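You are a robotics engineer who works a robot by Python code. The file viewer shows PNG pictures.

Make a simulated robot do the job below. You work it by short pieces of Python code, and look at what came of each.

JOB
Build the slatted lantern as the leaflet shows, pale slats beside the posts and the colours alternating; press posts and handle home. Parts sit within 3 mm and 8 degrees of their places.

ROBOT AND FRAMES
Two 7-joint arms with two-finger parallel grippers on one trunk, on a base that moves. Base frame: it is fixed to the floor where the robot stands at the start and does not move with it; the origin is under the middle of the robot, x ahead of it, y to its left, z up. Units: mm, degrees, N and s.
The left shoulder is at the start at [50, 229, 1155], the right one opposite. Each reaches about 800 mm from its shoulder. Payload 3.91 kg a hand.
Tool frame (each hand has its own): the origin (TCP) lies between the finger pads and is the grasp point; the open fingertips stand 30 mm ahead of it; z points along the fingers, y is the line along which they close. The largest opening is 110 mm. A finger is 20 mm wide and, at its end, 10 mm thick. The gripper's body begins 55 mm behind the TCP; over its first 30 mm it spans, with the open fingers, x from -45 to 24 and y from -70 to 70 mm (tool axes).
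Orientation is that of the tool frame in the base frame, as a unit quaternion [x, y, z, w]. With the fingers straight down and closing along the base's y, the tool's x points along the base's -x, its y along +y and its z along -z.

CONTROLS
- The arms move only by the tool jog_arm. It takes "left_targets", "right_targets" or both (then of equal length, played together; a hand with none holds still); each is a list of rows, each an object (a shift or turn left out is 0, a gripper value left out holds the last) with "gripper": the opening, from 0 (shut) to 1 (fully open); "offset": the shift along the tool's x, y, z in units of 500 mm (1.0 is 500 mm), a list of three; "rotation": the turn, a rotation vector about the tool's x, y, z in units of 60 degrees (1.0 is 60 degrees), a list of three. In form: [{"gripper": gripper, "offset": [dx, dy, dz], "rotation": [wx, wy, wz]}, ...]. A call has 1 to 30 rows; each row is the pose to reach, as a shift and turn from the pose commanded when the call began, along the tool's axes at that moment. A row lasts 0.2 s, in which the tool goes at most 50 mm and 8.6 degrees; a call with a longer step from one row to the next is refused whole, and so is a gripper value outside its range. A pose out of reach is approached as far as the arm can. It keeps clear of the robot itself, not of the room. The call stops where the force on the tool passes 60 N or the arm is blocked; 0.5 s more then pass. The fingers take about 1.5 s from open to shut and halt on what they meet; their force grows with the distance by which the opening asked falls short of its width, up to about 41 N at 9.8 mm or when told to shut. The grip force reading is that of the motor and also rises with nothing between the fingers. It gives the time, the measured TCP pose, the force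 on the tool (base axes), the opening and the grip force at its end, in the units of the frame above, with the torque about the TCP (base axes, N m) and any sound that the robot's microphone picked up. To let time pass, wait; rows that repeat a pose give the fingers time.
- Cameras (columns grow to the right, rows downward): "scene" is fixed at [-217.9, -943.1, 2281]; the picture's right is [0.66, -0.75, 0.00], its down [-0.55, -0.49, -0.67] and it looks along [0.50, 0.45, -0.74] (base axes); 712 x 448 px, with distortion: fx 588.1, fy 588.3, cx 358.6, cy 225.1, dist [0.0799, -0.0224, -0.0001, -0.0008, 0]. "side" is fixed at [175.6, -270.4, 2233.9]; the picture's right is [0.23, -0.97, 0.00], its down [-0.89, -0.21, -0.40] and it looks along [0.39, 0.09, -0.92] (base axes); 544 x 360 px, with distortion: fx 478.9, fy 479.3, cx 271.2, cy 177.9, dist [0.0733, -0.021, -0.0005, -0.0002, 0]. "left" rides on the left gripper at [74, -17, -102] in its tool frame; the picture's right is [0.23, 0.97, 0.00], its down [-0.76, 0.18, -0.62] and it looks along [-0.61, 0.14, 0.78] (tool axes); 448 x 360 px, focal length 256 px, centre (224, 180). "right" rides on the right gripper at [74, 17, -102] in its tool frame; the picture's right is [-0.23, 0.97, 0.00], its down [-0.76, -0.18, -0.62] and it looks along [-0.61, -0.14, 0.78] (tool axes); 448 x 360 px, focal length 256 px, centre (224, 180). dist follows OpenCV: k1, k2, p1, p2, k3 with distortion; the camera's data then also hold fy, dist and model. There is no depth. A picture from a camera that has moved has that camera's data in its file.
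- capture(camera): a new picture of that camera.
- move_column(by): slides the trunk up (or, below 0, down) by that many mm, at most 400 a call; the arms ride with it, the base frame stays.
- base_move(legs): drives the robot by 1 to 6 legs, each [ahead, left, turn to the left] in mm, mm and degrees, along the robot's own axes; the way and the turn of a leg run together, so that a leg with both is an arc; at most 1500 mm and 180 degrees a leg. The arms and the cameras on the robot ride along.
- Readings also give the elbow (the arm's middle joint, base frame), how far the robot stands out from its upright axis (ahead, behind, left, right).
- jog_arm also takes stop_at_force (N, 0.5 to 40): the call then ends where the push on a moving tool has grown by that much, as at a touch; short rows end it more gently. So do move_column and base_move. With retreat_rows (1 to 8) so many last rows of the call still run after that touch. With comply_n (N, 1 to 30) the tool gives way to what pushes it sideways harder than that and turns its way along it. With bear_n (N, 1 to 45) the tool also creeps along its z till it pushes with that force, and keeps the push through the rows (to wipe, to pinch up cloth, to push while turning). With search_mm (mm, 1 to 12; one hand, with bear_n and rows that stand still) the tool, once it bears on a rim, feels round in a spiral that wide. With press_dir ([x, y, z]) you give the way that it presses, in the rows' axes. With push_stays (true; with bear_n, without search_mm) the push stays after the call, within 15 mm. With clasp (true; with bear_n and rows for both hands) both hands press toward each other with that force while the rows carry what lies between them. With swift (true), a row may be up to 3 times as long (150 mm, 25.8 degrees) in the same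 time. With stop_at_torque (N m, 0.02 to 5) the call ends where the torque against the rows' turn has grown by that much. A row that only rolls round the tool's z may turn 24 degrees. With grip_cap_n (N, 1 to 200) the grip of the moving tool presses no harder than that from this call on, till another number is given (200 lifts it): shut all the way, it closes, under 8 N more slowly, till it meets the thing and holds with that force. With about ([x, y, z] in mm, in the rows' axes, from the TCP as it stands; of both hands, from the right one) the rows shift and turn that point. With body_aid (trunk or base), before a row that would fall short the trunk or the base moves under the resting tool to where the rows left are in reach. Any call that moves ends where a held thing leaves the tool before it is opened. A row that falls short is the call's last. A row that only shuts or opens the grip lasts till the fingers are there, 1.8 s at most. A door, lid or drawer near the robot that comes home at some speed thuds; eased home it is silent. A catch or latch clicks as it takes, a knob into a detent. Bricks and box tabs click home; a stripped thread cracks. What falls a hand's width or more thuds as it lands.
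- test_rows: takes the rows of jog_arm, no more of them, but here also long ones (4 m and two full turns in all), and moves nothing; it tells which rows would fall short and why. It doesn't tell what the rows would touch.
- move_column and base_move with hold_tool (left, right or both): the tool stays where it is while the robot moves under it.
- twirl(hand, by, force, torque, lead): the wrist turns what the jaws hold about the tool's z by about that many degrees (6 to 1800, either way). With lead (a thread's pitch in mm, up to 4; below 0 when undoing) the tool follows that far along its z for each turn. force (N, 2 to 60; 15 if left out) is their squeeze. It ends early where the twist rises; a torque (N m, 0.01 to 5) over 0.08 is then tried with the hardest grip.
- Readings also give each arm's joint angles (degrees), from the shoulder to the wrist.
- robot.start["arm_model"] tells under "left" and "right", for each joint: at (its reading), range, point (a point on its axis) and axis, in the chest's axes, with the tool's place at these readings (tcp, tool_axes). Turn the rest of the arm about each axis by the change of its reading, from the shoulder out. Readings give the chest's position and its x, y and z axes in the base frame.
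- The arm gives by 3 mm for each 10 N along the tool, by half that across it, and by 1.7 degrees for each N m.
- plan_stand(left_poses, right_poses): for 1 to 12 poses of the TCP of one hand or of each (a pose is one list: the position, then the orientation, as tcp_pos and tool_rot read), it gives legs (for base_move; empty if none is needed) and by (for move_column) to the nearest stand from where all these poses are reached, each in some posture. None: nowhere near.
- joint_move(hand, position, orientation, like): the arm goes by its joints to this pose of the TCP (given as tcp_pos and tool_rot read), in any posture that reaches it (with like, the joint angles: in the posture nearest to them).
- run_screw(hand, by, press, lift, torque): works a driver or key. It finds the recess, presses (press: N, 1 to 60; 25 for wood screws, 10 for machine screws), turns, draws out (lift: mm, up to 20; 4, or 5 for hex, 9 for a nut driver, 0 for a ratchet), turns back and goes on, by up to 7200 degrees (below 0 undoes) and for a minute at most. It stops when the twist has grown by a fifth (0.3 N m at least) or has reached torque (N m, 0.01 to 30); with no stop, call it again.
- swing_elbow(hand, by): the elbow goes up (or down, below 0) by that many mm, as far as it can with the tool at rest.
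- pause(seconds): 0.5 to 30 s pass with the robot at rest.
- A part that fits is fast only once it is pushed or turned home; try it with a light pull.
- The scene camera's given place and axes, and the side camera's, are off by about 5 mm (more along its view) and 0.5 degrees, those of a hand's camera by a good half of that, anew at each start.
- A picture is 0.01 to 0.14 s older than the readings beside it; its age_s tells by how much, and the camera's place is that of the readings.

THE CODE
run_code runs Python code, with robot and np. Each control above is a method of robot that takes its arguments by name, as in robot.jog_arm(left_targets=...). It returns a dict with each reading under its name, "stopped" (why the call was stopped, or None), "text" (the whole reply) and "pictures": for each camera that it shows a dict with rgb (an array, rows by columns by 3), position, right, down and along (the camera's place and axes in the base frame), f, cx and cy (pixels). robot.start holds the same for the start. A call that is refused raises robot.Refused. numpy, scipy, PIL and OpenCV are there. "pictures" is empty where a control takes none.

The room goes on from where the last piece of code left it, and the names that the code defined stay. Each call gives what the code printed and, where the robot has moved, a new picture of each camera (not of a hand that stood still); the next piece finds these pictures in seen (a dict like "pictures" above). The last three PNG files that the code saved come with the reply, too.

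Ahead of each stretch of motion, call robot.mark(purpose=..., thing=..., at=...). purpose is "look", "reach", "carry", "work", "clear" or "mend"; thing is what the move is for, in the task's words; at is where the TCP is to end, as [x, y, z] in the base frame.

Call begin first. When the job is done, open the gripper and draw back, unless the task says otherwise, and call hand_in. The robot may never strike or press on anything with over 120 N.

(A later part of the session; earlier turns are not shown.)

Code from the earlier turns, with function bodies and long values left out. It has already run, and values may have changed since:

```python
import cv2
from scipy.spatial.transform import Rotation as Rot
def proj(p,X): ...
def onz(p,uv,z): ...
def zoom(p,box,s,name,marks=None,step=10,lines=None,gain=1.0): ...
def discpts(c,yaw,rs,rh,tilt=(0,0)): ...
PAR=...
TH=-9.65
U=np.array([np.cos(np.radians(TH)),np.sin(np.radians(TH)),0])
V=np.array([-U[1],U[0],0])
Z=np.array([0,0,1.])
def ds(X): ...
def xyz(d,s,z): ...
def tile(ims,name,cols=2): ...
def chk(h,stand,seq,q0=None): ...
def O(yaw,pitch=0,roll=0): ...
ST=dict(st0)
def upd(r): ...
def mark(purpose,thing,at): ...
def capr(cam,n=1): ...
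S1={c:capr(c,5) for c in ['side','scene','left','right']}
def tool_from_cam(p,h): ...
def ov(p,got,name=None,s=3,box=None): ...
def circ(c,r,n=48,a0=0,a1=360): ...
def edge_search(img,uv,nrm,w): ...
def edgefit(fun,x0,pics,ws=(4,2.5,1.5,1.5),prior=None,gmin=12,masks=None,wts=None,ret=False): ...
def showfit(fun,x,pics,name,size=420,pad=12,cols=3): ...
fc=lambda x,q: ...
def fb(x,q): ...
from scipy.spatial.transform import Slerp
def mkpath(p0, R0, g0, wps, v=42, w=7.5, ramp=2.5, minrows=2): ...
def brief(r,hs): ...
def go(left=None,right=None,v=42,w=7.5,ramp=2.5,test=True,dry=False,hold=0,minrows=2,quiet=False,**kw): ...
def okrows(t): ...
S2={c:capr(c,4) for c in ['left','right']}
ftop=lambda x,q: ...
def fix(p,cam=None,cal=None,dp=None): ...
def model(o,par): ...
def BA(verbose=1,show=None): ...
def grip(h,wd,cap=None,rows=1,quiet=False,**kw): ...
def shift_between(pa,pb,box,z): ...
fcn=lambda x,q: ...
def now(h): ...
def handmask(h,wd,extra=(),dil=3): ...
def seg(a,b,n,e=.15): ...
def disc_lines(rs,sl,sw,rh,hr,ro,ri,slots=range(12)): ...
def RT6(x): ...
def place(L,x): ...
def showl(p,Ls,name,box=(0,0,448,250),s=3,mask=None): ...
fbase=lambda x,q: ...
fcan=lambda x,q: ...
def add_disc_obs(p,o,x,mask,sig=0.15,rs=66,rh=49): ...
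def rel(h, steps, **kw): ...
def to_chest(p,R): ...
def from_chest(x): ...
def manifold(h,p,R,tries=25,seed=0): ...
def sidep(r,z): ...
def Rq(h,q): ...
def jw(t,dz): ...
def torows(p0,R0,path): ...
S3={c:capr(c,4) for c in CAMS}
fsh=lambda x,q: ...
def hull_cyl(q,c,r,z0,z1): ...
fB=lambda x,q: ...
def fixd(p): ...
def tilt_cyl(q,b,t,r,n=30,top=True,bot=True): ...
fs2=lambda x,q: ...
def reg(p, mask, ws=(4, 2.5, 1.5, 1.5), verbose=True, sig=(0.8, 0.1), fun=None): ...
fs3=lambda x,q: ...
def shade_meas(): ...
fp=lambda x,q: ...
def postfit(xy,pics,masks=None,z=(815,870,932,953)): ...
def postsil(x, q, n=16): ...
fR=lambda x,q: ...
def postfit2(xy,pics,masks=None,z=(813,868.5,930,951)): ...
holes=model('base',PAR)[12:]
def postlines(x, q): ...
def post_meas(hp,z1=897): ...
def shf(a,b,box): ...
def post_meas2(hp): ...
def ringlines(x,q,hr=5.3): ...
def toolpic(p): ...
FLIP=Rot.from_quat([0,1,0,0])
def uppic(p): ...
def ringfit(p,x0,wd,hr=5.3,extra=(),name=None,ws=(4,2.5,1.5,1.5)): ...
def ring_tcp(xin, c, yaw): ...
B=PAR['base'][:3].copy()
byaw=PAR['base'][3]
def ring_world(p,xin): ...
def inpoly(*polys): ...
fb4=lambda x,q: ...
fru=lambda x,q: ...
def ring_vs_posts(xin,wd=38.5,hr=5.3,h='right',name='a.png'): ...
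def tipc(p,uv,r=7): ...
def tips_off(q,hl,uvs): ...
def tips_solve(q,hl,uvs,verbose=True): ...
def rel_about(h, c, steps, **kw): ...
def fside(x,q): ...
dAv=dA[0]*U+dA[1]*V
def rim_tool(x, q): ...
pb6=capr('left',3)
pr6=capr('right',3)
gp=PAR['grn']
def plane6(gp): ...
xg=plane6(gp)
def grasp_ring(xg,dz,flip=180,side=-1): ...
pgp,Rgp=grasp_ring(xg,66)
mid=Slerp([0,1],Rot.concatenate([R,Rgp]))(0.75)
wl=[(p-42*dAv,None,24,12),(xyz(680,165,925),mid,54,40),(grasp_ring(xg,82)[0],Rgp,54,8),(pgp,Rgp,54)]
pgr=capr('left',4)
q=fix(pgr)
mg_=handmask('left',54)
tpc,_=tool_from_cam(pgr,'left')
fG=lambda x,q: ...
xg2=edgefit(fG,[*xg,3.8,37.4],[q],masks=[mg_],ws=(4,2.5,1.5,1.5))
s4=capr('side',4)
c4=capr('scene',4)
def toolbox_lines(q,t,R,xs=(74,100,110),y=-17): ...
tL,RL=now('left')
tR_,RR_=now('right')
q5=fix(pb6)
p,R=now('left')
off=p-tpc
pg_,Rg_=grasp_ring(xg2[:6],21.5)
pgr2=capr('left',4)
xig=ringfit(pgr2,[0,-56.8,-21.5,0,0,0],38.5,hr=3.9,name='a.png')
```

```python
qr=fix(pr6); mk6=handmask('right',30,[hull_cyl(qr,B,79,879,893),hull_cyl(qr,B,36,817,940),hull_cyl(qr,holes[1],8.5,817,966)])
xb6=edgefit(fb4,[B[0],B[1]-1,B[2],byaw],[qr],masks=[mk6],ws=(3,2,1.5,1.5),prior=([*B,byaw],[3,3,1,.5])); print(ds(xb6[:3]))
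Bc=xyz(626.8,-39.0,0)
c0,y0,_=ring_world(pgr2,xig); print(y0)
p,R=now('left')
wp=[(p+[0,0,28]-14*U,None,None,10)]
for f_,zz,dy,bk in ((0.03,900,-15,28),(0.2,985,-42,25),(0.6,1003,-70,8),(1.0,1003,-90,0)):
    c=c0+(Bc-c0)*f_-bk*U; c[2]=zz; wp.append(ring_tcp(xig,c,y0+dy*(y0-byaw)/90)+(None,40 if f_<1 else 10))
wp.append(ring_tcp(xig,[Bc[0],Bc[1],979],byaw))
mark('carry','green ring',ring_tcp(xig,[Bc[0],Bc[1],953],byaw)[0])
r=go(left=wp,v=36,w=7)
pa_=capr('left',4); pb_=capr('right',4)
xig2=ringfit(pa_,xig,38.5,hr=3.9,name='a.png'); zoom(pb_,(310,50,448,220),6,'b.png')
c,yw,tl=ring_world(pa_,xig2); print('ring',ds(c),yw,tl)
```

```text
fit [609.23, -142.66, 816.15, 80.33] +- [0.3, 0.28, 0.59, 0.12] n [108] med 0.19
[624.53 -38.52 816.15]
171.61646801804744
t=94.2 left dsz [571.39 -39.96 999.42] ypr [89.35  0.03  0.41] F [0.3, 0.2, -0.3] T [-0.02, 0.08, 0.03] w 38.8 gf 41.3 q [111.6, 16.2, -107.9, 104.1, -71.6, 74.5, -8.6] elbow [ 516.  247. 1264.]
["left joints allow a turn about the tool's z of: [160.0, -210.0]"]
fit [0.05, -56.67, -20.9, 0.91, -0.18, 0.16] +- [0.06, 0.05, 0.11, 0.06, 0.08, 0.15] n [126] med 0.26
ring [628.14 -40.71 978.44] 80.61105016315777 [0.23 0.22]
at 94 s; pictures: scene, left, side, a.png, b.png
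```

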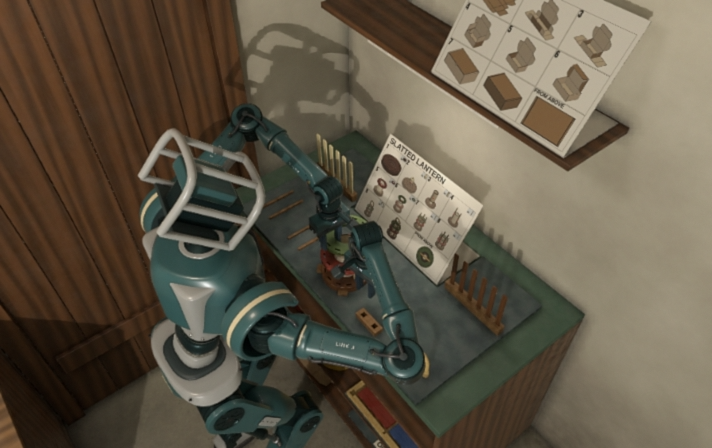

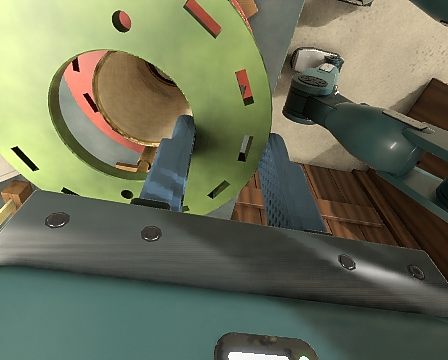

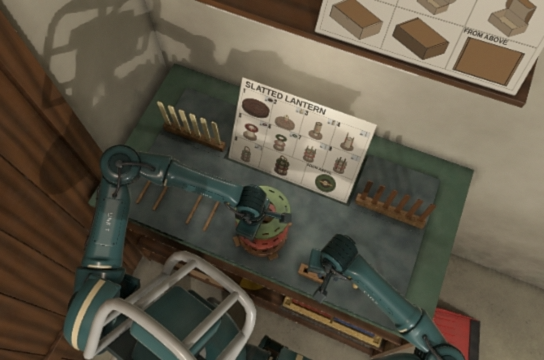

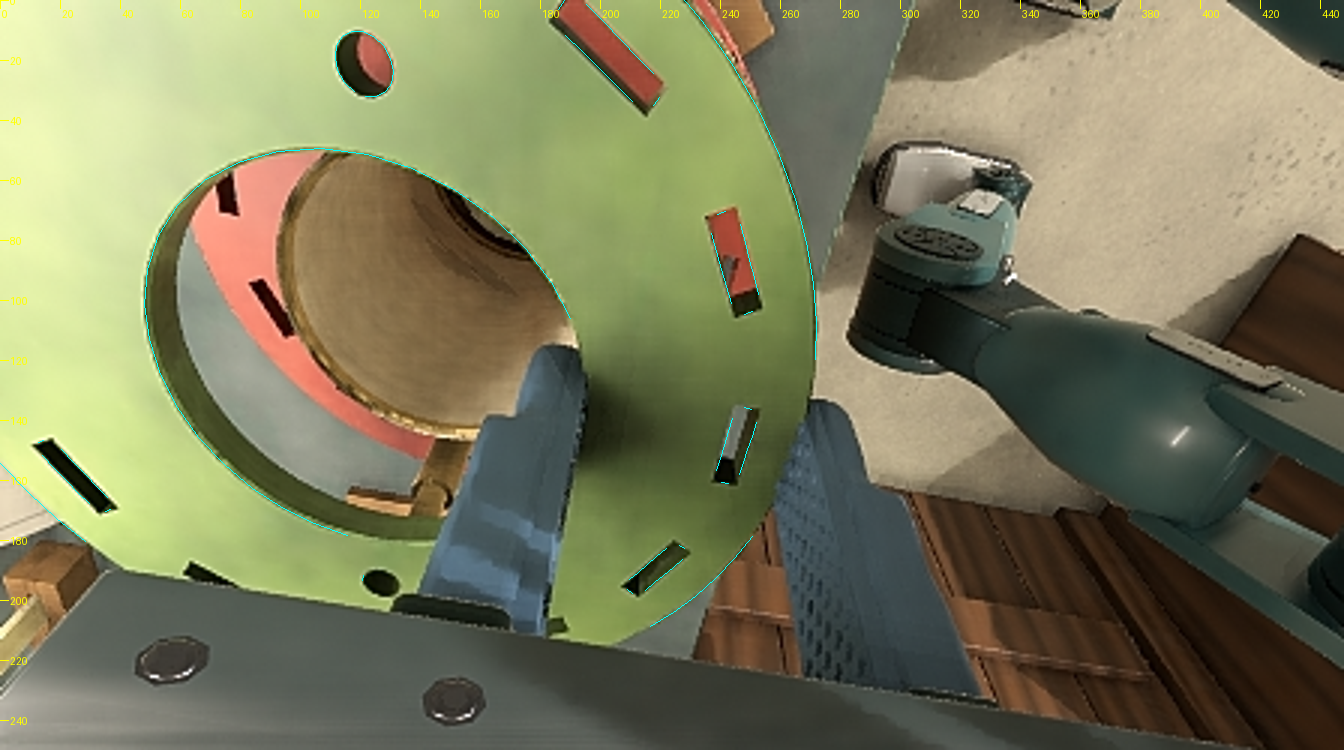

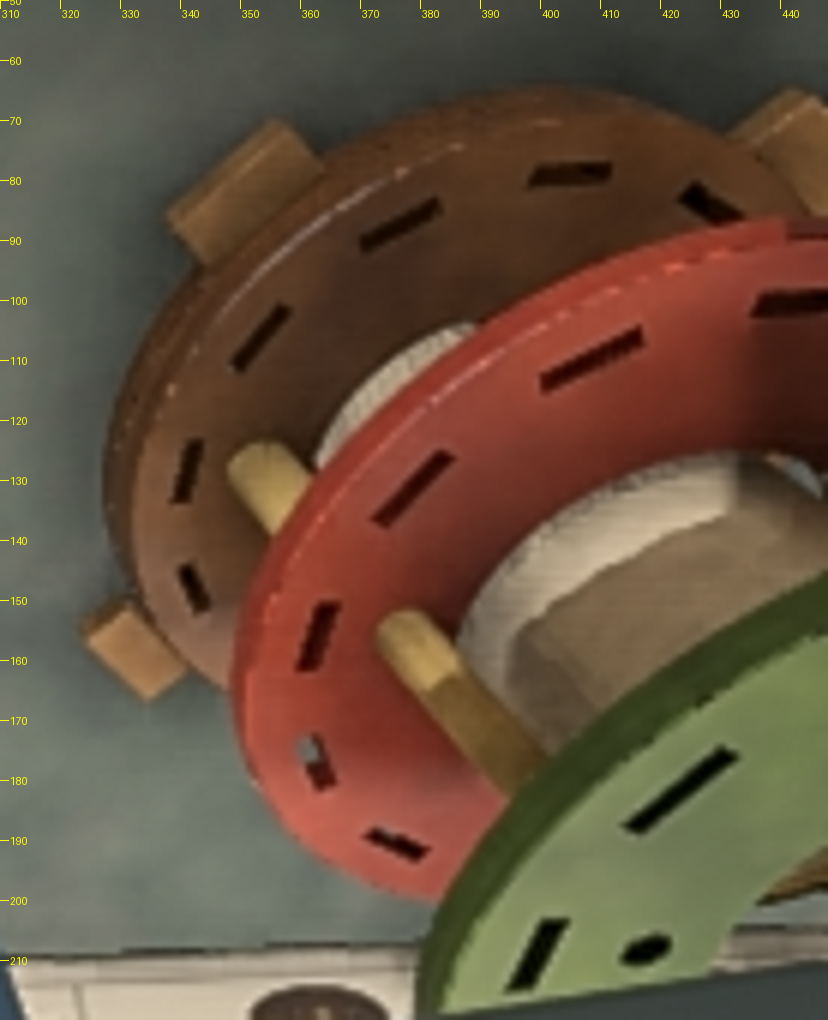

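```python
qa=fix(pa_); inner=proj(qa,circ(c-[0,0,10],36,40)); top=proj(qa,circ(c,36,40)); hm=handmask('left',38.5)
def inpoly(*polys): return lambda uv: np.array([all(cv2.pointPolygonTest(P.astype(np.float32),(float(u),float(v)),False)>0 for P in polys) for u,v in uv])&hm(uv)
ip=inpoly(inner,top)
xsh=edgefit(lambda x,q:[circ([x[0],x[1],939],34.55,80)],Bc[:2],[qa],masks=[ip]); print('shade-ring',ds(np.r_[xsh,0]-c)[:2])
shp=proj(qa,circ([*xsh,939],36,40)).astype(np.float32)
m2=lambda uv: ip(uv)&np.array([cv2.pointPolygonTest(shp,(float(u),float(v)),False)<0 for u,v in uv])
fr3=lambda x,q: place(disc_lines(66,16.8,4.6,49,0,77.5,0),[x[0],x[1],891,x[2],0,0])
xrr=edgefit(fr3,[*xsh,byaw],[qa],masks=[m2],ws=(3,2,1.5,1.5)); print('red-ring',ds(np.r_[xrr[:2],0]-c)[:2],xrr[2]-yw)
print('far post ledge',ds(onz(qa,[(144,165.3)],943)[0]-c))
qb=fix(pb_); qr=fix(pr6)
tipw=onz(qr,[tipc(pr6,(412.5,196.3))[0]],965)[0]
gx=edgefit(lambda x,q: place(disc_lines(66,16.8,4.6,49,3.9,77.5,37.4),[x[0],x[1],x[2],yw,0,0]),c+[-2,1,0],[qb],masks=[handmask('right',30)],ws=(4,2,1.5,1.5),prior=(c,[5,5,.6]))
hg=discpts(gx,yw,66,49)[13]; print('right cam: tip-hole',ds(tipw-hg),'ring',ds(gx),'base',ds(xb6[:3]), qb['position'],qr['position'])
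showl(qa,[circ([*xsh,939],34.55,80)]+fr3(xrr,qa),'a.png',box=(40,40,210,190),s=6,mask=ip)
```

```text
fit [609.49, -144.11] +- [0.07, 0.11] n [27] med 0.14
shade-ring [-3.11  0.81]
fit [609.05, -144.16, 80.59] +- [0.09, 0.18, 0.2] n [29] med 0.07
red-ring [-3.54  0.68] -0.02443346394041157
far post ledge [ -2.71  50.44 -35.44]
fit [610.18, -145.95, 979.3] +- [1.32, 0.97, 1.27] n [35] med 0.2
right cam: tip-hole [ -1.02   5.2  -14.3 ] ring [626.02 -41.6  979.3 ] base [624.53 -38.52 816.15] [ 393.34 -335.04 1154.02] [ 393.14 -335.04 1154.02]
at 94 s; pictures: a.png
```

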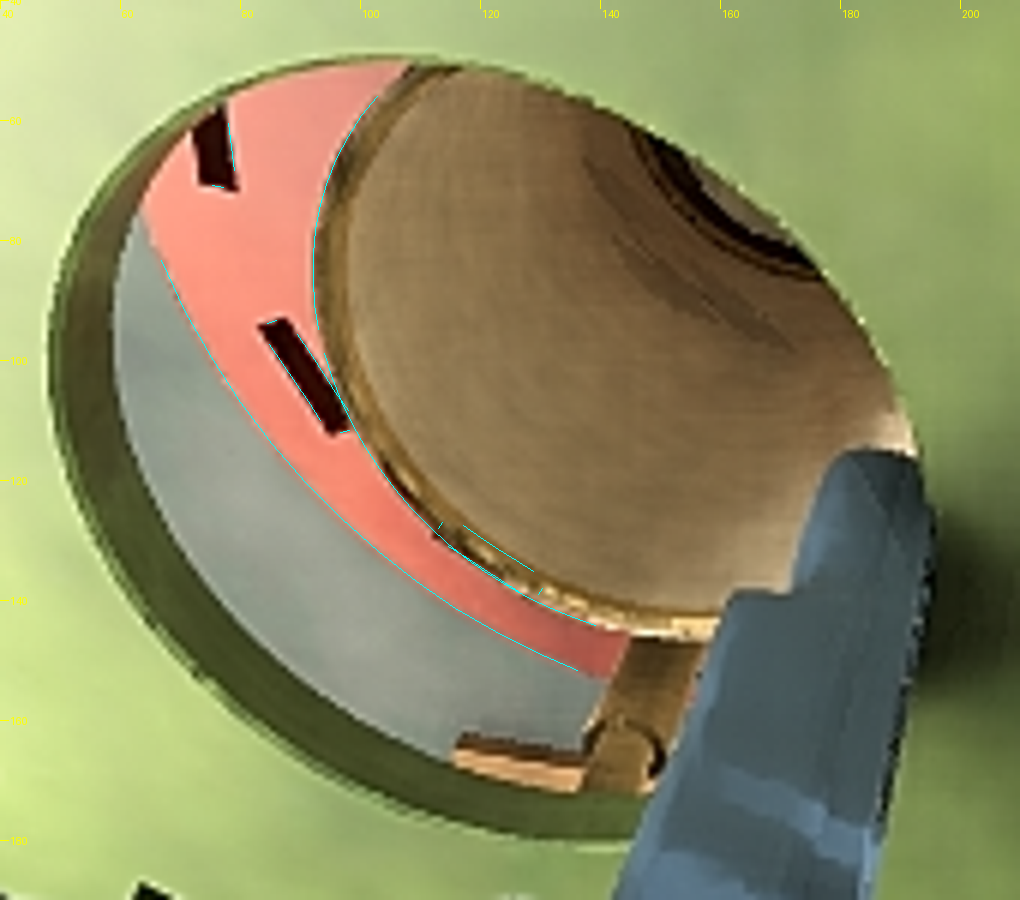

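```python
s_=-3.1*U+1.15*V
r=rel_about('left',c,[(s_+[0,0,-0.5],-0.15),(s_+[0,0,-2.0],-0.15)],v=2.5,ramp=1)
def green_off():
    global inner,top
    pa_=capr('left',4); x=ringfit(pa_,xig2,38.5,hr=3.9,ws=(2,1.5)); c,yw,tl=ring_world(pa_,x); qa=fix(pa_)
    ip=inpoly(proj(qa,circ(c-[0,0,10],36,40)),proj(qa,circ(c,36,40)))
    xs_=edgefit(lambda x,q:[circ([x[0],x[1],939],34.55,80)],c[:2],[qa],masks=[ip]); print('ring z',c[2],'tilt',tl,'shade-ring',ds(np.r_[xs_,0]-c)[:2])
    shp=proj(qa,circ([*xs_,939],36,40)).astype(np.float32)
    m2=lambda uv: ip(uv)&np.array([cv2.pointPolygonTest(shp,(float(u),float(v)),False)<0 for u,v in uv])
    xr_=edgefit(fr3,[*xs_,byaw],[qa],masks=[m2],ws=(3,2,1.5,1.5)); print('red-ring',ds(np.r_[xr_[:2],0]-c)[:2],xr_[2]-yw)
    tile([showl(qa,[circ(discpts(c-[0,0,c[2]-943],yw,66,49)[12],5,24)],None,box=(110,140,170,200),s=10),zoom(pa_,(95,0,155,60),10,None)],'a.png'); return c
c=green_off()
```

```text
t=95.3 left dsz [567.64 -38.12 997.54] ypr [89.02 -0.18  0.25] F [0.5, -0.1, -0.4] T [0.0, 0.08, 0.02] w 38.8 gf 41.0 q [111.7, 16.5, -108.1, 105.1, -72.0, 74.3, -8.3] elbow [ 514.  247. 1265.]
["left joints allow a turn about the tool's z of: [160.0, -210.0]"]
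fit [0.19, -56.81, -21.17, 0.99, -0.07, -0.18] +- [0.06, 0.05, 0.13, 0.06, 0.08, 0.19] n [127] med 0.27
fit [609.33, -144.47] +- [0.06, 0.11] n [26] med 0.11
ring z 976.6662300381664 tilt [ 0.17 -0.35] shade-ring [-0.25 -1.41]
fit [609.1, -144.64, 80.7] +- [0.13, 0.22, 0.23] n [23] med 0.05
red-ring [-0.45 -1.62] 0.3772274610602011
at 95 s; pictures: scene, side, a.png
```

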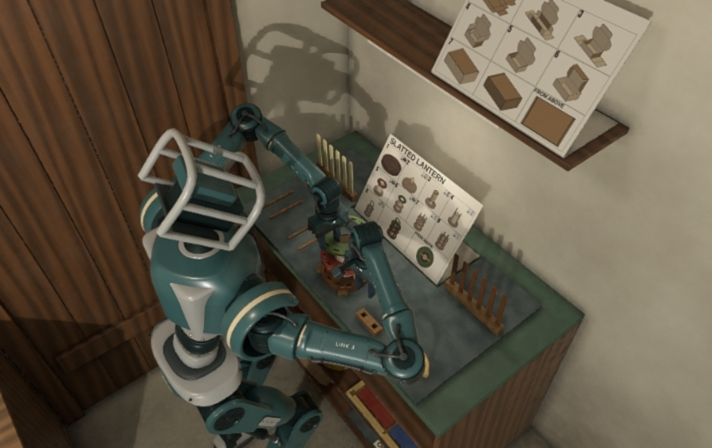

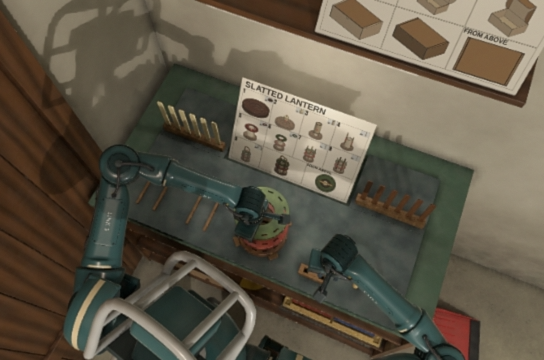

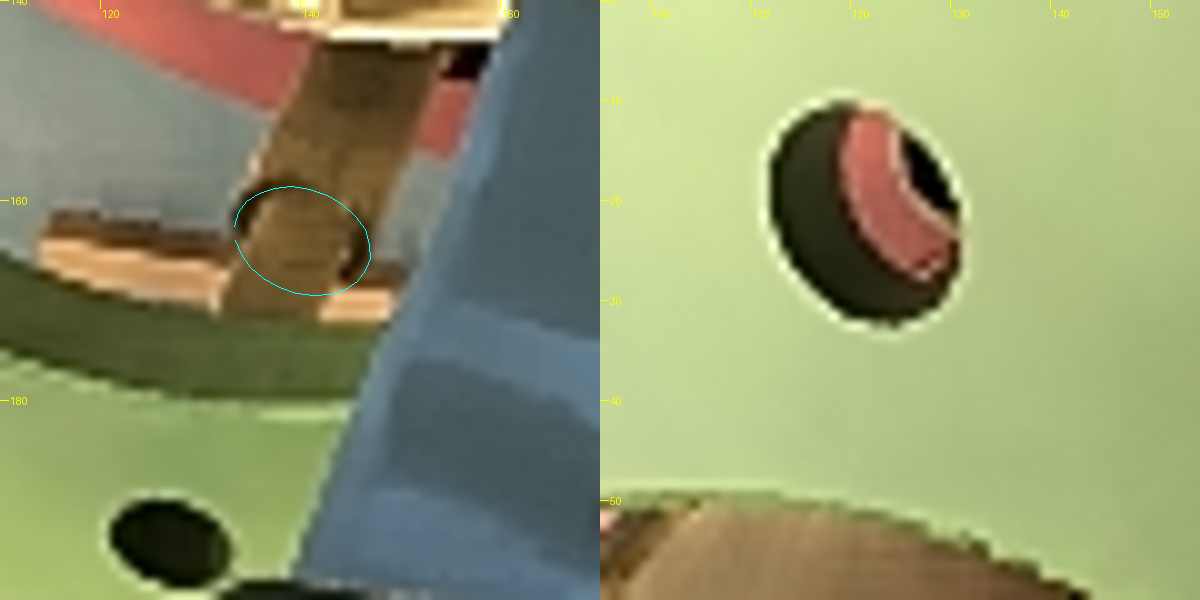

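```python
s_=-0.15*U-0.6*V
r=rel_about('left',c,[(s_+[0,0,-1.5],0.1),(s_+[0,0,-27],0.1)],v=4,ramp=1,stop_at_force=3)
pa_=capr('left',4); x=ringfit(pa_,xig2,38.5,hr=3.9,name='a.png'); c,yw,tl=ring_world(pa_,x); print(ds(c),yw,tl)
pb_=capr('right',4); zoom(pb_,(310,50,448,220),6,'b.png')
```

```text
t=97.5 left dsz [569.79 -38.26 973.22] ypr [89.12 -0.08  0.11] F [0.3, 1.9, 0.4] T [-0.03, -0.01, 0.06] w 38.8 gf 40.9 q [109.3, 15.9, -109.9, 105.3, -74.9, 72.0, -7.1] elbow [ 520.  242. 1250.]
STOPPED stopped in row 8 (left hand): the force on the tool changed by as much as was asked; the commanded pose now lies on the row's line, as far along as the tool got
["left joints allow a turn about the tool's z of: [160.0, -210.0]", "stopped in row 8 (left hand): the force on the tool changed by as much as was asked; the commanded pose now lies on the row's line, as far along as the tool got"]
fit [0.16, -56.75, -20.88, 1.0, -0.07, 0.25] +- [0.06, 0.05, 0.1, 0.06, 0.08, 0.15] n [120] med 0.24
[627.11 -38.27 952.14] 80.47645722469674 [0.06 0.17]
at 98 s; pictures: scene, left, side, a.png, b.png
```

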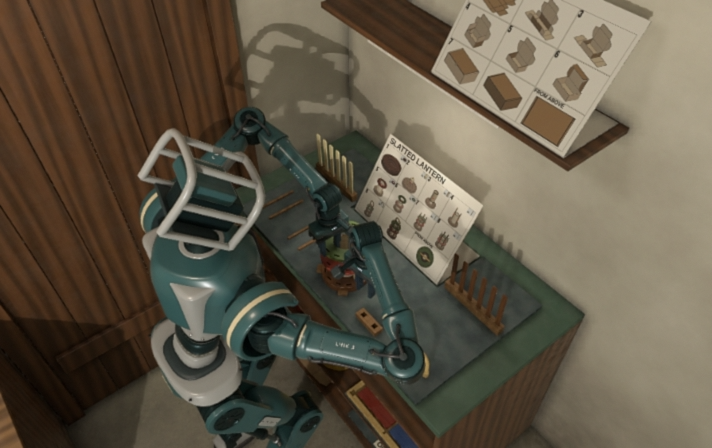

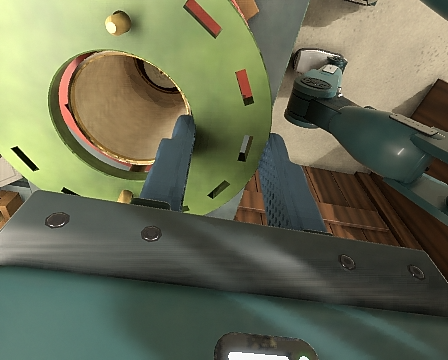

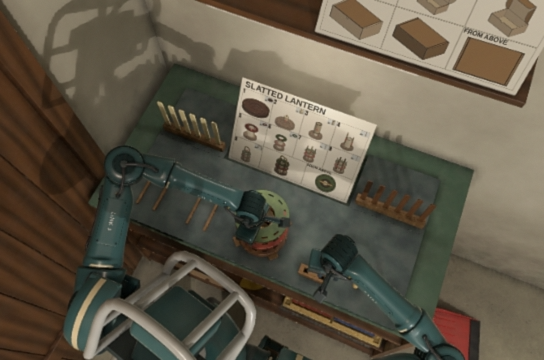

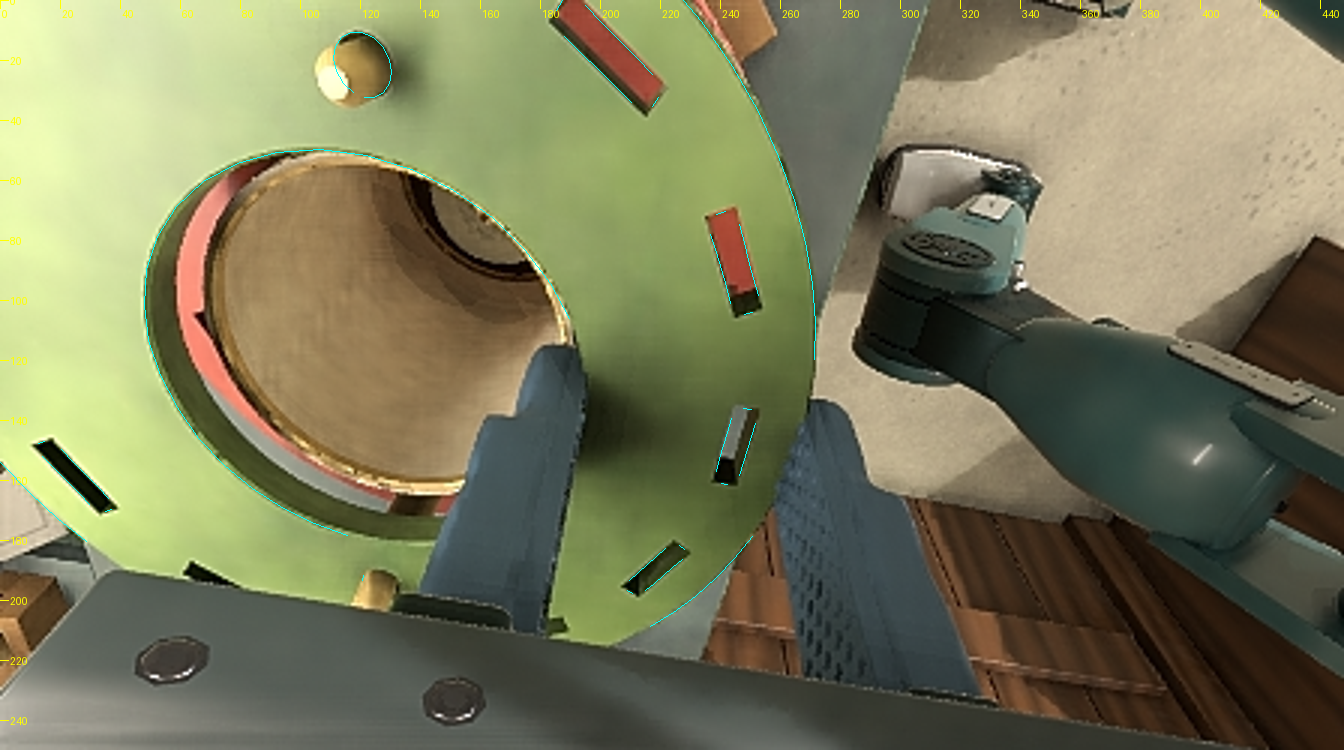

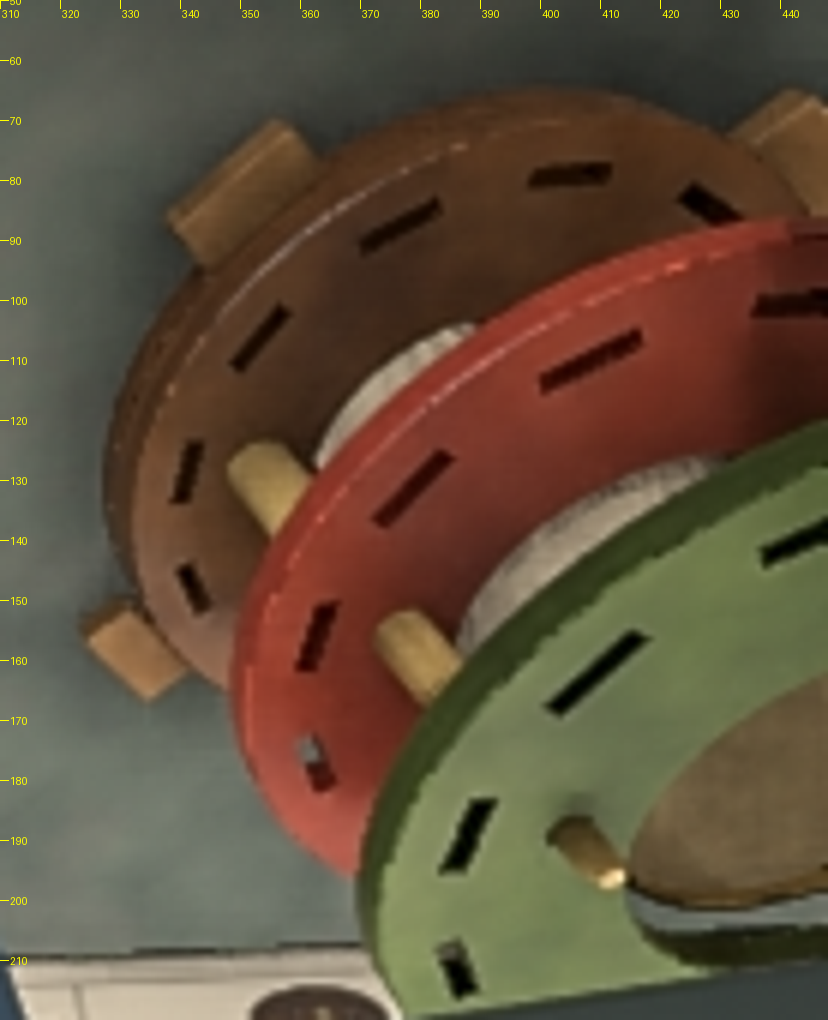

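```python
def slat_lines(x,q,W,T,z0,z1,n=10,top=True):
    # x: centre x,y, yaw of the face normal (deg); silhouette and near edges of an upright slat
    er=np.array([np.cos(np.radians(x[2])),np.sin(np.radians(x[2])),0]); et=np.array([-er[1],er[0],0]); c=np.array([x[0],x[1],0]); o=np.array(q['position'])-c
    C=[c+a*T/2*er+b*W/2*et for a in(-1,1) for b in(-1,1)]
    ang=[np.cross((c-np.array(q['position']))[:2],(k-np.array(q['position']))[:2])/np.linalg.norm((k-np.array(q['position']))[:2]) for k in C]
    return [seg(C[i]+[0,0,z0],C[i]+[0,0,z1],n,0.05) for i in(int(np.argmin(ang)),int(np.argmax(ang)))]
import warnings; warnings.filterwarnings('ignore')
Qs=[fix(S3['right']),fix(S2['right']),fixd(S1['right'])]; Ms=[handmask('right',100),handmask('right',100),handmask('right',110)]
def rowfun(x,q): return [l for k in range(6) for l in slat_lines([*xyz(x[0],x[1]-k*x[2],0)[:2],TH-0.1],q,x[3],x[4],820,950)]
xd=edgefit(rowfun,[839,-289.5,36.8,15,3],Qs,masks=Ms,ws=(3,2,1.5,1.5))
showl(Qs[0],rowfun(xd,Qs[0]),'a.png',box=(200,50,448,240),s=5); zoom(S2['right'],(290,150,360,230),12,'b.png',gain=1.3)
```

```text
fit [841.91, -289.63, 37.38, 15.93, 3.37] +- [0.14, 0.1, 0.04, 0.18, 0.39] n [70, 73, 80] med 0.27
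at 98 s; pictures: a.png, b.png
```

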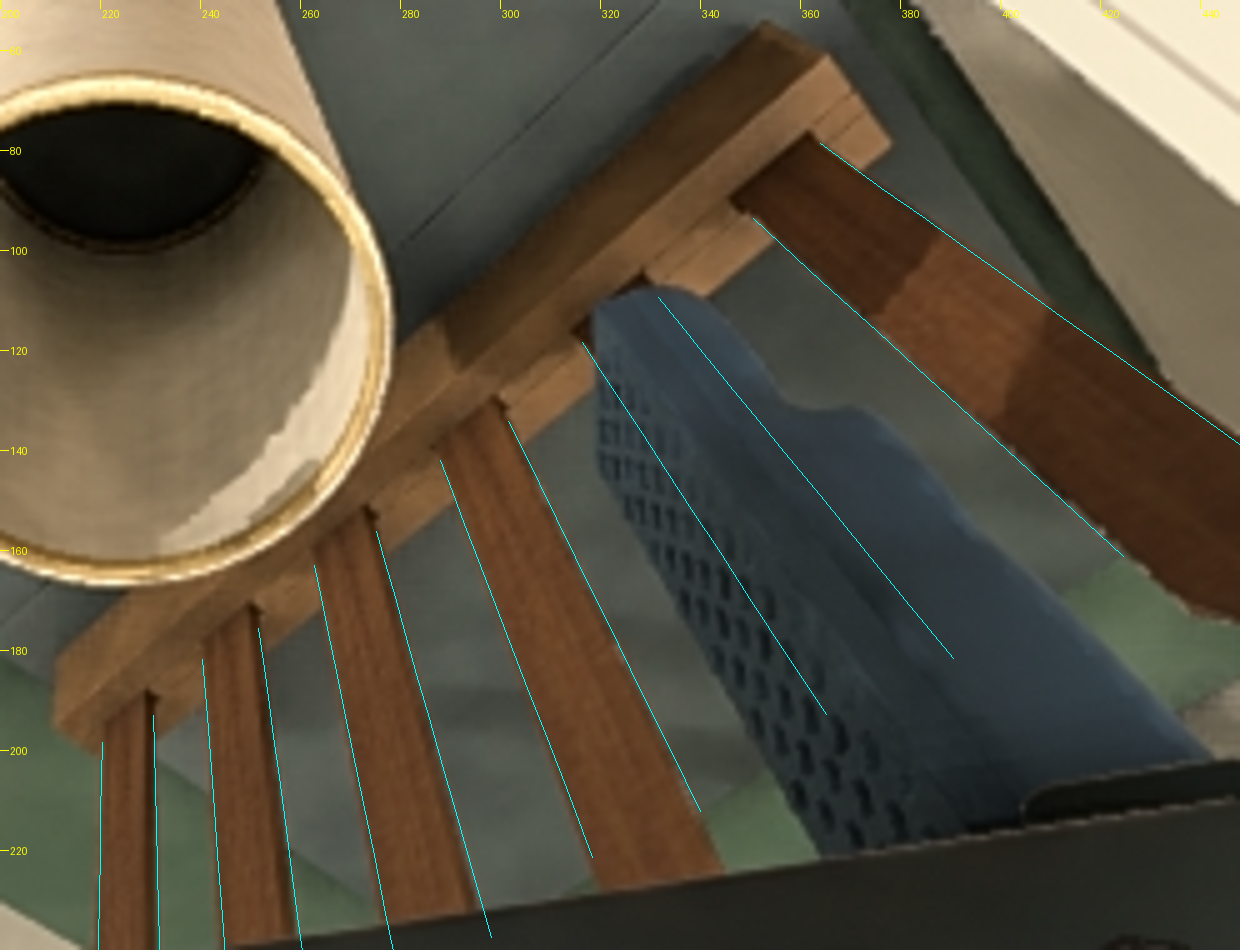

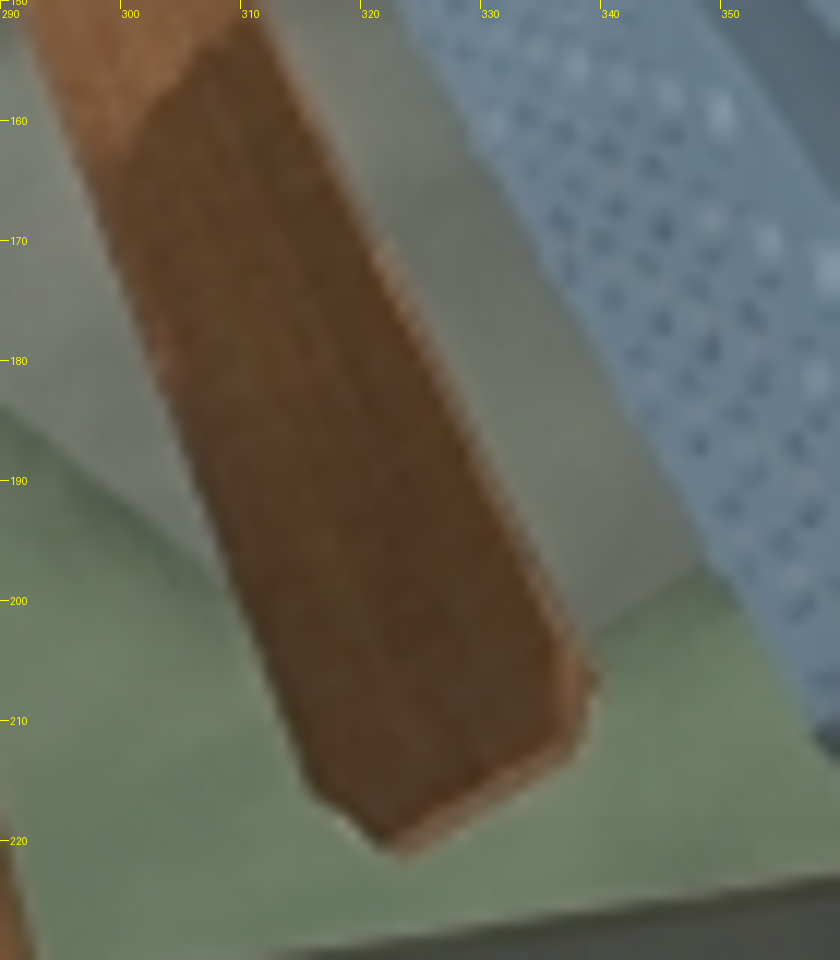

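```python
def stand_to(d,s,hd):
    x,y,h=ST['robot x, y, heading']; t=xyz(d,s,0); v=Rot.from_euler('z',-h,degrees=True).apply([t[0]-x,t[1]-y,0])
    r=upd(robot.base_move(legs=[[float(v[0]),float(v[1]),float(TH+hd-h)]]))
    print('stand',ds([*r['robot x, y, heading'][:2],0]),r['robot x, y, heading'][2]-TH,r['stopped'],r['stands out']); brief(r,['left','right']); return r
P_=(182,-10,-30,1277)
q=chk('left',P_,[('pale6',(841,215,978),O(90)),('pale1',(841,402,978),O(90)),('s90',(627,27,1145),O(0)),('s90 lo',(627,27,990),O(0)),('s270',(627,-105,1145),O(0)),('s150',(570,-6,1145),O(60)),('s330',(684,-72,1145),O(60)),('s30',(684,-6,1145),O(120)),('s210',(570,-72,1145),O(120)),('s90b',(627,27,1145),O(180)),('s270b',(627,-105,1145),O(180))],q0=ST['left_joint angles'])
p,R=now('left'); mark('clear','green ring',p+[0,0,125])
grip('left',47,quiet=True)
r=upd(robot.move_column(by=125)); brief(r,['left','right']); print(r['chest position'])
pgl=capr('left',4); pgr_=capr('right',4)
```

```text
left pale6      err 0.0 0.0 margin 39 [ 71.  71. -84.  73. -92.  76. -58.] elbow [ 583.  353. 1239.]
left pale1      err 0.0 0.0 margin 40 [ 61.  79. -77.  52. -85.  75. -89.] elbow [ 550.  389. 1244.]
left s90        err 0.0 0.0 margin 20 [ 110.   64. -101.  124.  -79.   91.  -91.] elbow [ 600.  326. 1325.]
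left s90 lo     err 0.0 0.0 margin 22 [  75.   64.  -93.  122. -104.   80.  -91.] elbow [ 604.  321. 1236.]
left s270       err 0.0 0.0 margin 29 [ 108.   38. -102.  106.  -76.   86.  -84.] elbow [ 639.  195. 1354.]
left s150       err 0.0 0.0 margin 13 [ 111.   57. -101.  131.  -77.   88.  -18.] elbow [ 616.  291. 1341.]
left s330       err 0.0 0.0 margin 27 [ 108.   44. -103.  100.  -78.   88.  -35.] elbow [ 637.  225. 1344.]
left s30        err 0.0 0.0 margin 25 [ 108.   56. -102.  109.  -79.   90.   21.] elbow [ 619.  288. 1332.]
left s210       err 0.0 0.0 margin 23 [ 110.   43. -101.  121.  -76.   85.   46.] elbow [ 634.  221. 1357.]
left s90b       err 0.0 0.0 margin 20 [ 110.   64. -101.  124.  -79.   91.   89.] elbow [ 600.  326. 1325.]
left s270b      err 0.0 0.0 margin 30 [ 109.   38. -102.  106.  -76.   85.   96.] elbow [ 639.  195. 1355.]
t=100.3 left dsz [ 568.74  -39.57 1097.99] ypr [89.2  -0.14  0.15] F [0.3, -1.0, -0.4] T [0.06, -0.01, 0.01] w 46.9 gf 0.1 q [109.3, 16.0, -109.7, 105.3, -74.9, 72.2, -7.1] elbow [ 518.  242. 1372.]
t=100.3 right dsz [ 518.76 -267.87 1183.71] ypr [ 9.86 -0.03  0.14] F [-0.3, 0.8, -0.7] T [-0.01, 0.0, 0.0] w 29.7 gf 0.0 q [90.4, 58.3, -70.3, 128.0, -77.1, 105.4, -118.4] elbow [ 411. -537. 1287.]
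[169.1, -81.0, 1282.3]
at 100 s; pictures: scene, right, left, side
```

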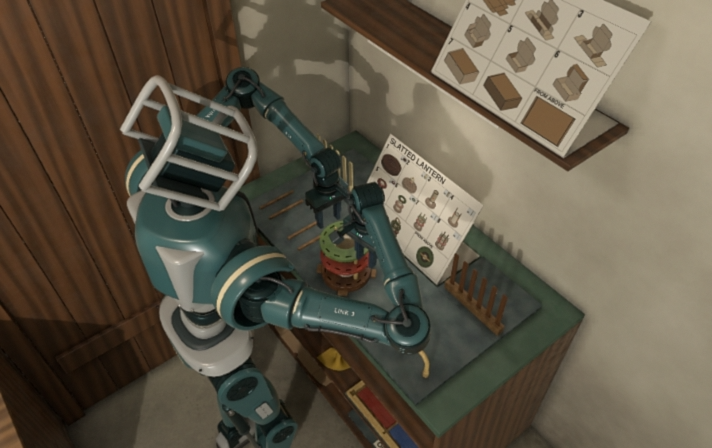

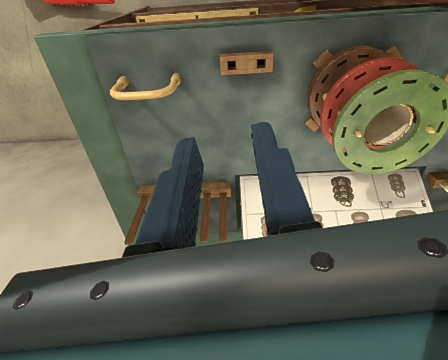

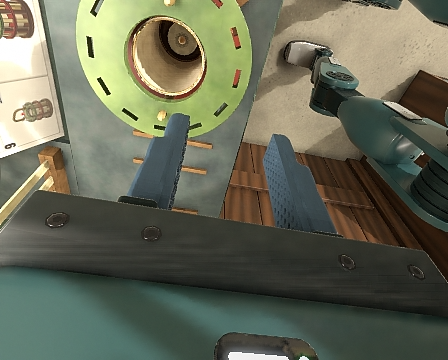

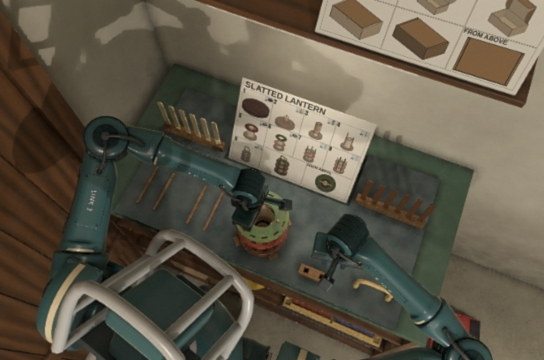

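```python
q=fix(pgr_); C0=xyz(625.5,-39,0)
def ringmask(q,cs,wd,h,extra=()): return handmask(h,wd,[hull_cyl(q,C0,79.5,z0,z1) for z0,z1 in cs]+list(extra))
fD=lambda x,q: place(disc_lines(66,16.8,4.6,49,0,77.5,0),x)
pri=lambda z:([*C0[:2],z,byaw,0,0],[5,5,1.0,1,1,1])
XG=edgefit(fD,pri(952.5)[0],[q],masks=[handmask('right',30)],prior=pri(952.5))
XR=edgefit(fD,pri(890.5)[0],[q],masks=[ringmask(q,[(941,954)],30,'right')],prior=pri(890.5))
XB=edgefit(fD,pri(816.5)[0],[q],masks=[ringmask(q,[(879,954)],30,'right')],prior=pri(816.5))
XGl=edgefit(fD,pri(952.5)[0],[fix(pgl)],masks=[handmask('left',47)])
for x in (XG,XR,XB,XGl): print(ds(x[:3]),x[3:])
mark('reach','pale slat',xyz(841,215,1010))
r=stand_to(182,-10,-30)
```

```text
fit [609.38, -142.78, 952.08, 80.6, 0.05, -0.11] +- [0.2, 0.18, 0.3, 0.08, 0.1, 0.11] n [219] med 0.11
fit [609.14, -142.77, 890.37, 80.69, 0.08, 0.21] +- [0.34, 0.39, 0.81, 0.25, 0.6, 0.6] n [79] med 0.12
fit [610.18, -142.38, 816.49, 80.43, 0.59, -0.6] +- [0.42, 0.38, 0.89, 0.35, 0.86, 0.91] n [80] med 0.1
fit [609.55, -142.8, 953.09, 80.54, -0.09, -0.19] +- [0.07, 0.09, 0.2, 0.07, 0.19, 0.21] n [145] med 0.13
[624.7  -38.61 952.08] [80.6   0.05 -0.11]
[624.45 -38.64 890.37] [80.69  0.08  0.21]
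[625.41 -38.08 816.49] [80.43  0.59 -0.6 ]
[624.86 -38.6  953.09] [80.54 -0.09 -0.19]
stand [183.77 -22.51   0.  ] -30.65 None [445.0, 295.0, 356.0, 547.0]
t=107.4 left dsz [ 531.14 -200.84 1099.01] ypr [58.63 -0.01  0.2 ] F [-0.1, -1.1, -0.3] T [0.01, -0.01, -0.02] w 46.9 gf 0.1 q [109.3, 16.0, -109.7, 105.3, -74.8, 72.2, -7.1] elbow [ 631.   69. 1377.]
t=107.4 right dsz [ 371.06 -371.91 1184.32] ypr [-20.78   0.01   0.16] F [-0.7, 0.0, -0.2] T [0.0, -0.01, -0.03] w 29.7 gf 0.1 q [90.4, 58.4, -70.3, 128.0, -77.1, 105.4, -118.5] elbow [ 136. -548. 1289.]
at 107 s; pictures: scene, right, left, side
```

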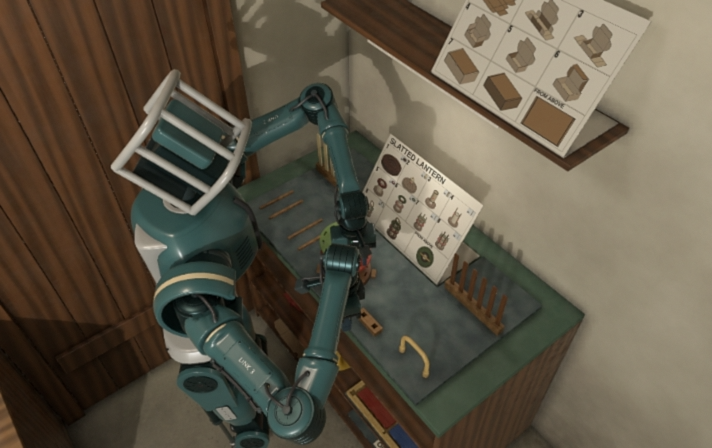

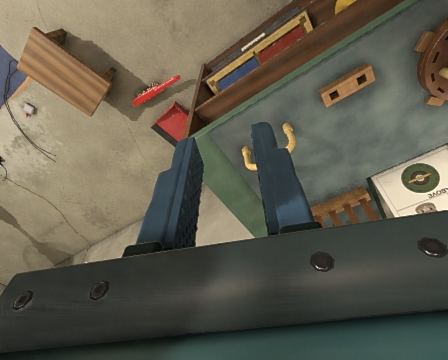

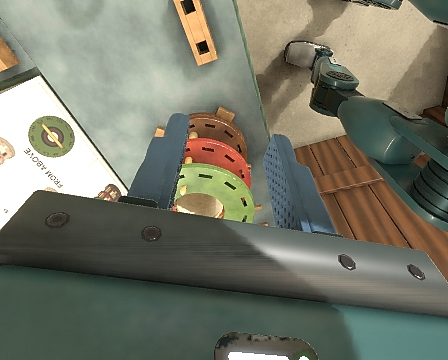

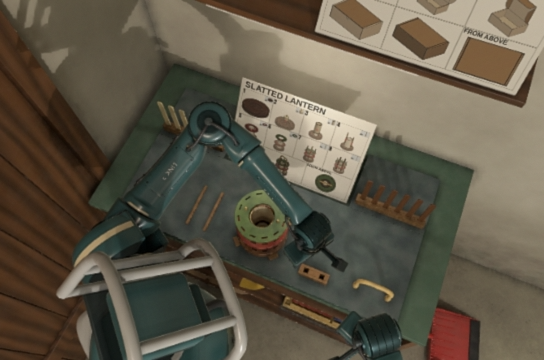

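```python
s5=capr('side',4)
Qs=[fixd(S1['left']),fix(pgl),fix(S1['side']),fix(S1['scene'])]; Ms=[handmask('left',110),handmask('left',47),None,None]
def rowfun2(x,q): return [l for k in range(6) for l in slat_lines([*xyz(x[0],x[1]+k*x[2],0)[:2],TH-0.1],q,x[3],3.3,820,950)]
xpale=edgefit(rowfun2,[841,214,37.4,16],Qs,masks=Ms,ws=(3,2,1.5,1.5))
PALE=[xyz(xpale[0],xpale[1]+k*xpale[2],0) for k in range(6)]
p,R=now('left'); t_=PALE[0]
mark('reach','pale slat',t_+[0,0,1004])
r=go(left=[(t_+[0,0,1035],O(90),20,20),(t_+[0,0,1004],O(90),20)])
ps_=capr('left',4); q=fix(ps_)
showl(q,[l for k in range(3) for l in slat_lines([*PALE[k][:2],TH-.1],q,16,3.3,815,960)],'a.png',box=(150,20,300,240),s=5)
```

```text
fit [839.96, 213.04, 36.79, 17.85] +- [0.35, 0.31, 0.07, 0.25] n [28, 16, 114, 89] med 0.22
t=110.9 left dsz [ 840.48  212.78 1003.33] ypr [89.69 -0.15 -0.12] F [0.7, 0.6, -0.8] T [0.01, -0.01, 0.04] w 19.7 gf 0.1 q [100.0, 72.4, -120.9, 77.1, -82.1, 69.9, -57.2] elbow [ 594.  351. 1292.]
["left joints allow a turn about the tool's z of: [110.0, -230.0]"]
at 111 s; pictures: scene, left, side, a.png
```

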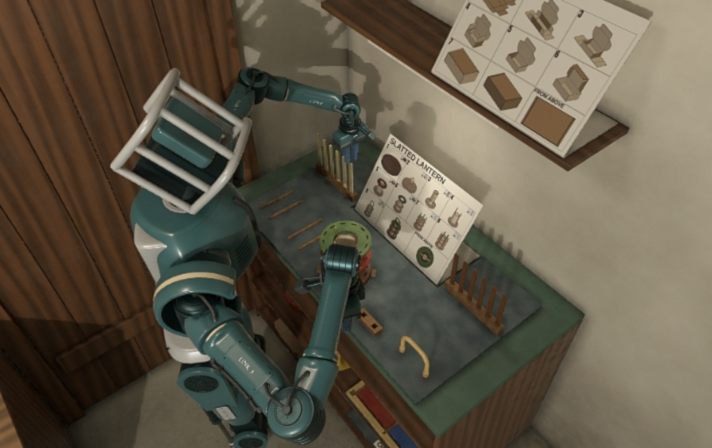

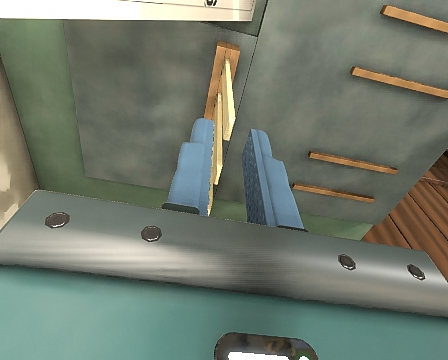

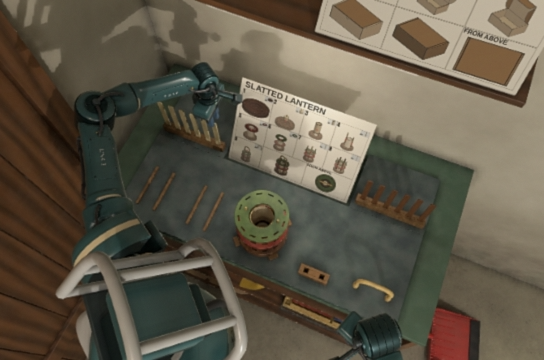

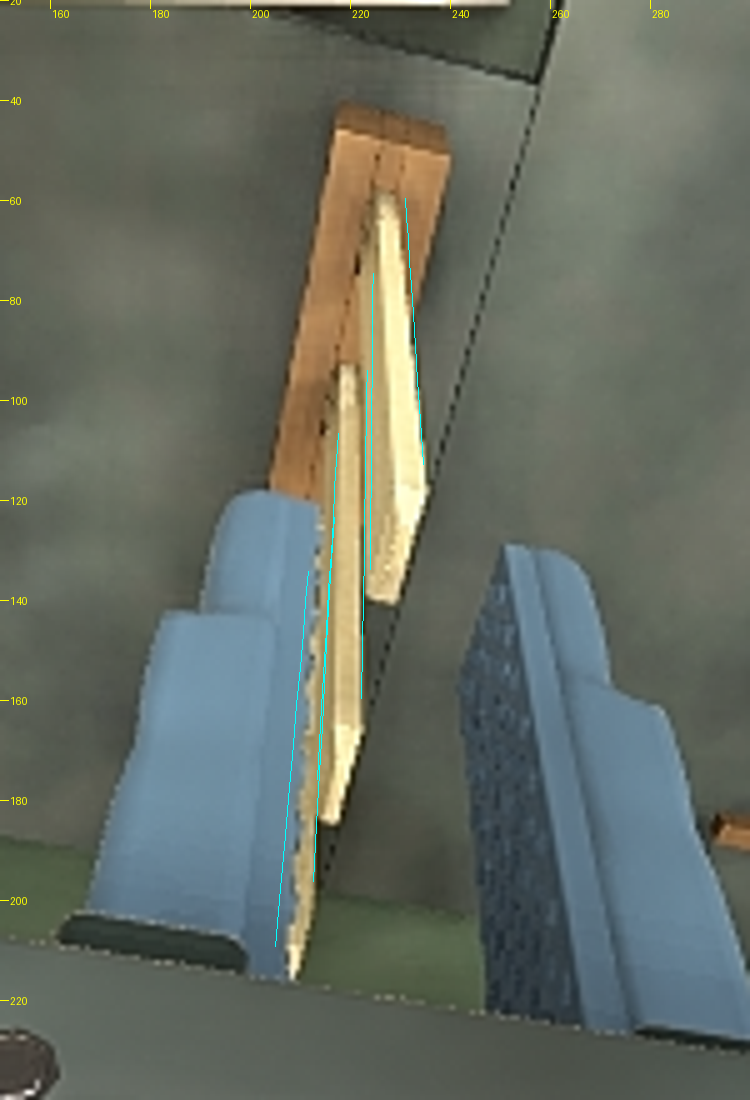

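```python
tpc,_=tool_from_cam(ps_,'left')
tile([zoom(ps_,(212,105,247,150),18,None,step=5),zoom(ps_,(210,40,245,85),18,None,step=5)],'a.png')
for z in (960,963,966): print(z,[ds(onz(q,[uv],z)[0]-tpc) for uv in ((231.7,121.5),(226.8,140),(218.9,172),(216,184.5))])
print([ds(onz(q,[uv],812)[0]-tpc) for uv in ((227.3,58),(219.5,92.5))])
```

```text
960 [array([ -0.9 ,  -4.7 , -44.35]), array([ -0.87,   8.73, -44.35]), array([ -1.21,  35.45, -44.35]), array([ -1.5 ,  47.33, -44.35])]
963 [array([ -0.5 ,  -6.1 , -41.35]), array([ -0.47,   7.05, -41.35]), array([ -0.8 ,  33.22, -41.35]), array([ -1.08,  44.86, -41.35])]
966 [array([ -0.1 ,  -7.5 , -38.35]), array([ -0.07,   5.37, -38.35]), array([ -0.4 ,  31.  , -38.35]), array([ -0.67,  42.4 , -38.35])]
[array([   1.35,   -5.81, -192.35]), array([   1.8 ,   32.27, -192.35])]
at 111 s; pictures: a.png
```

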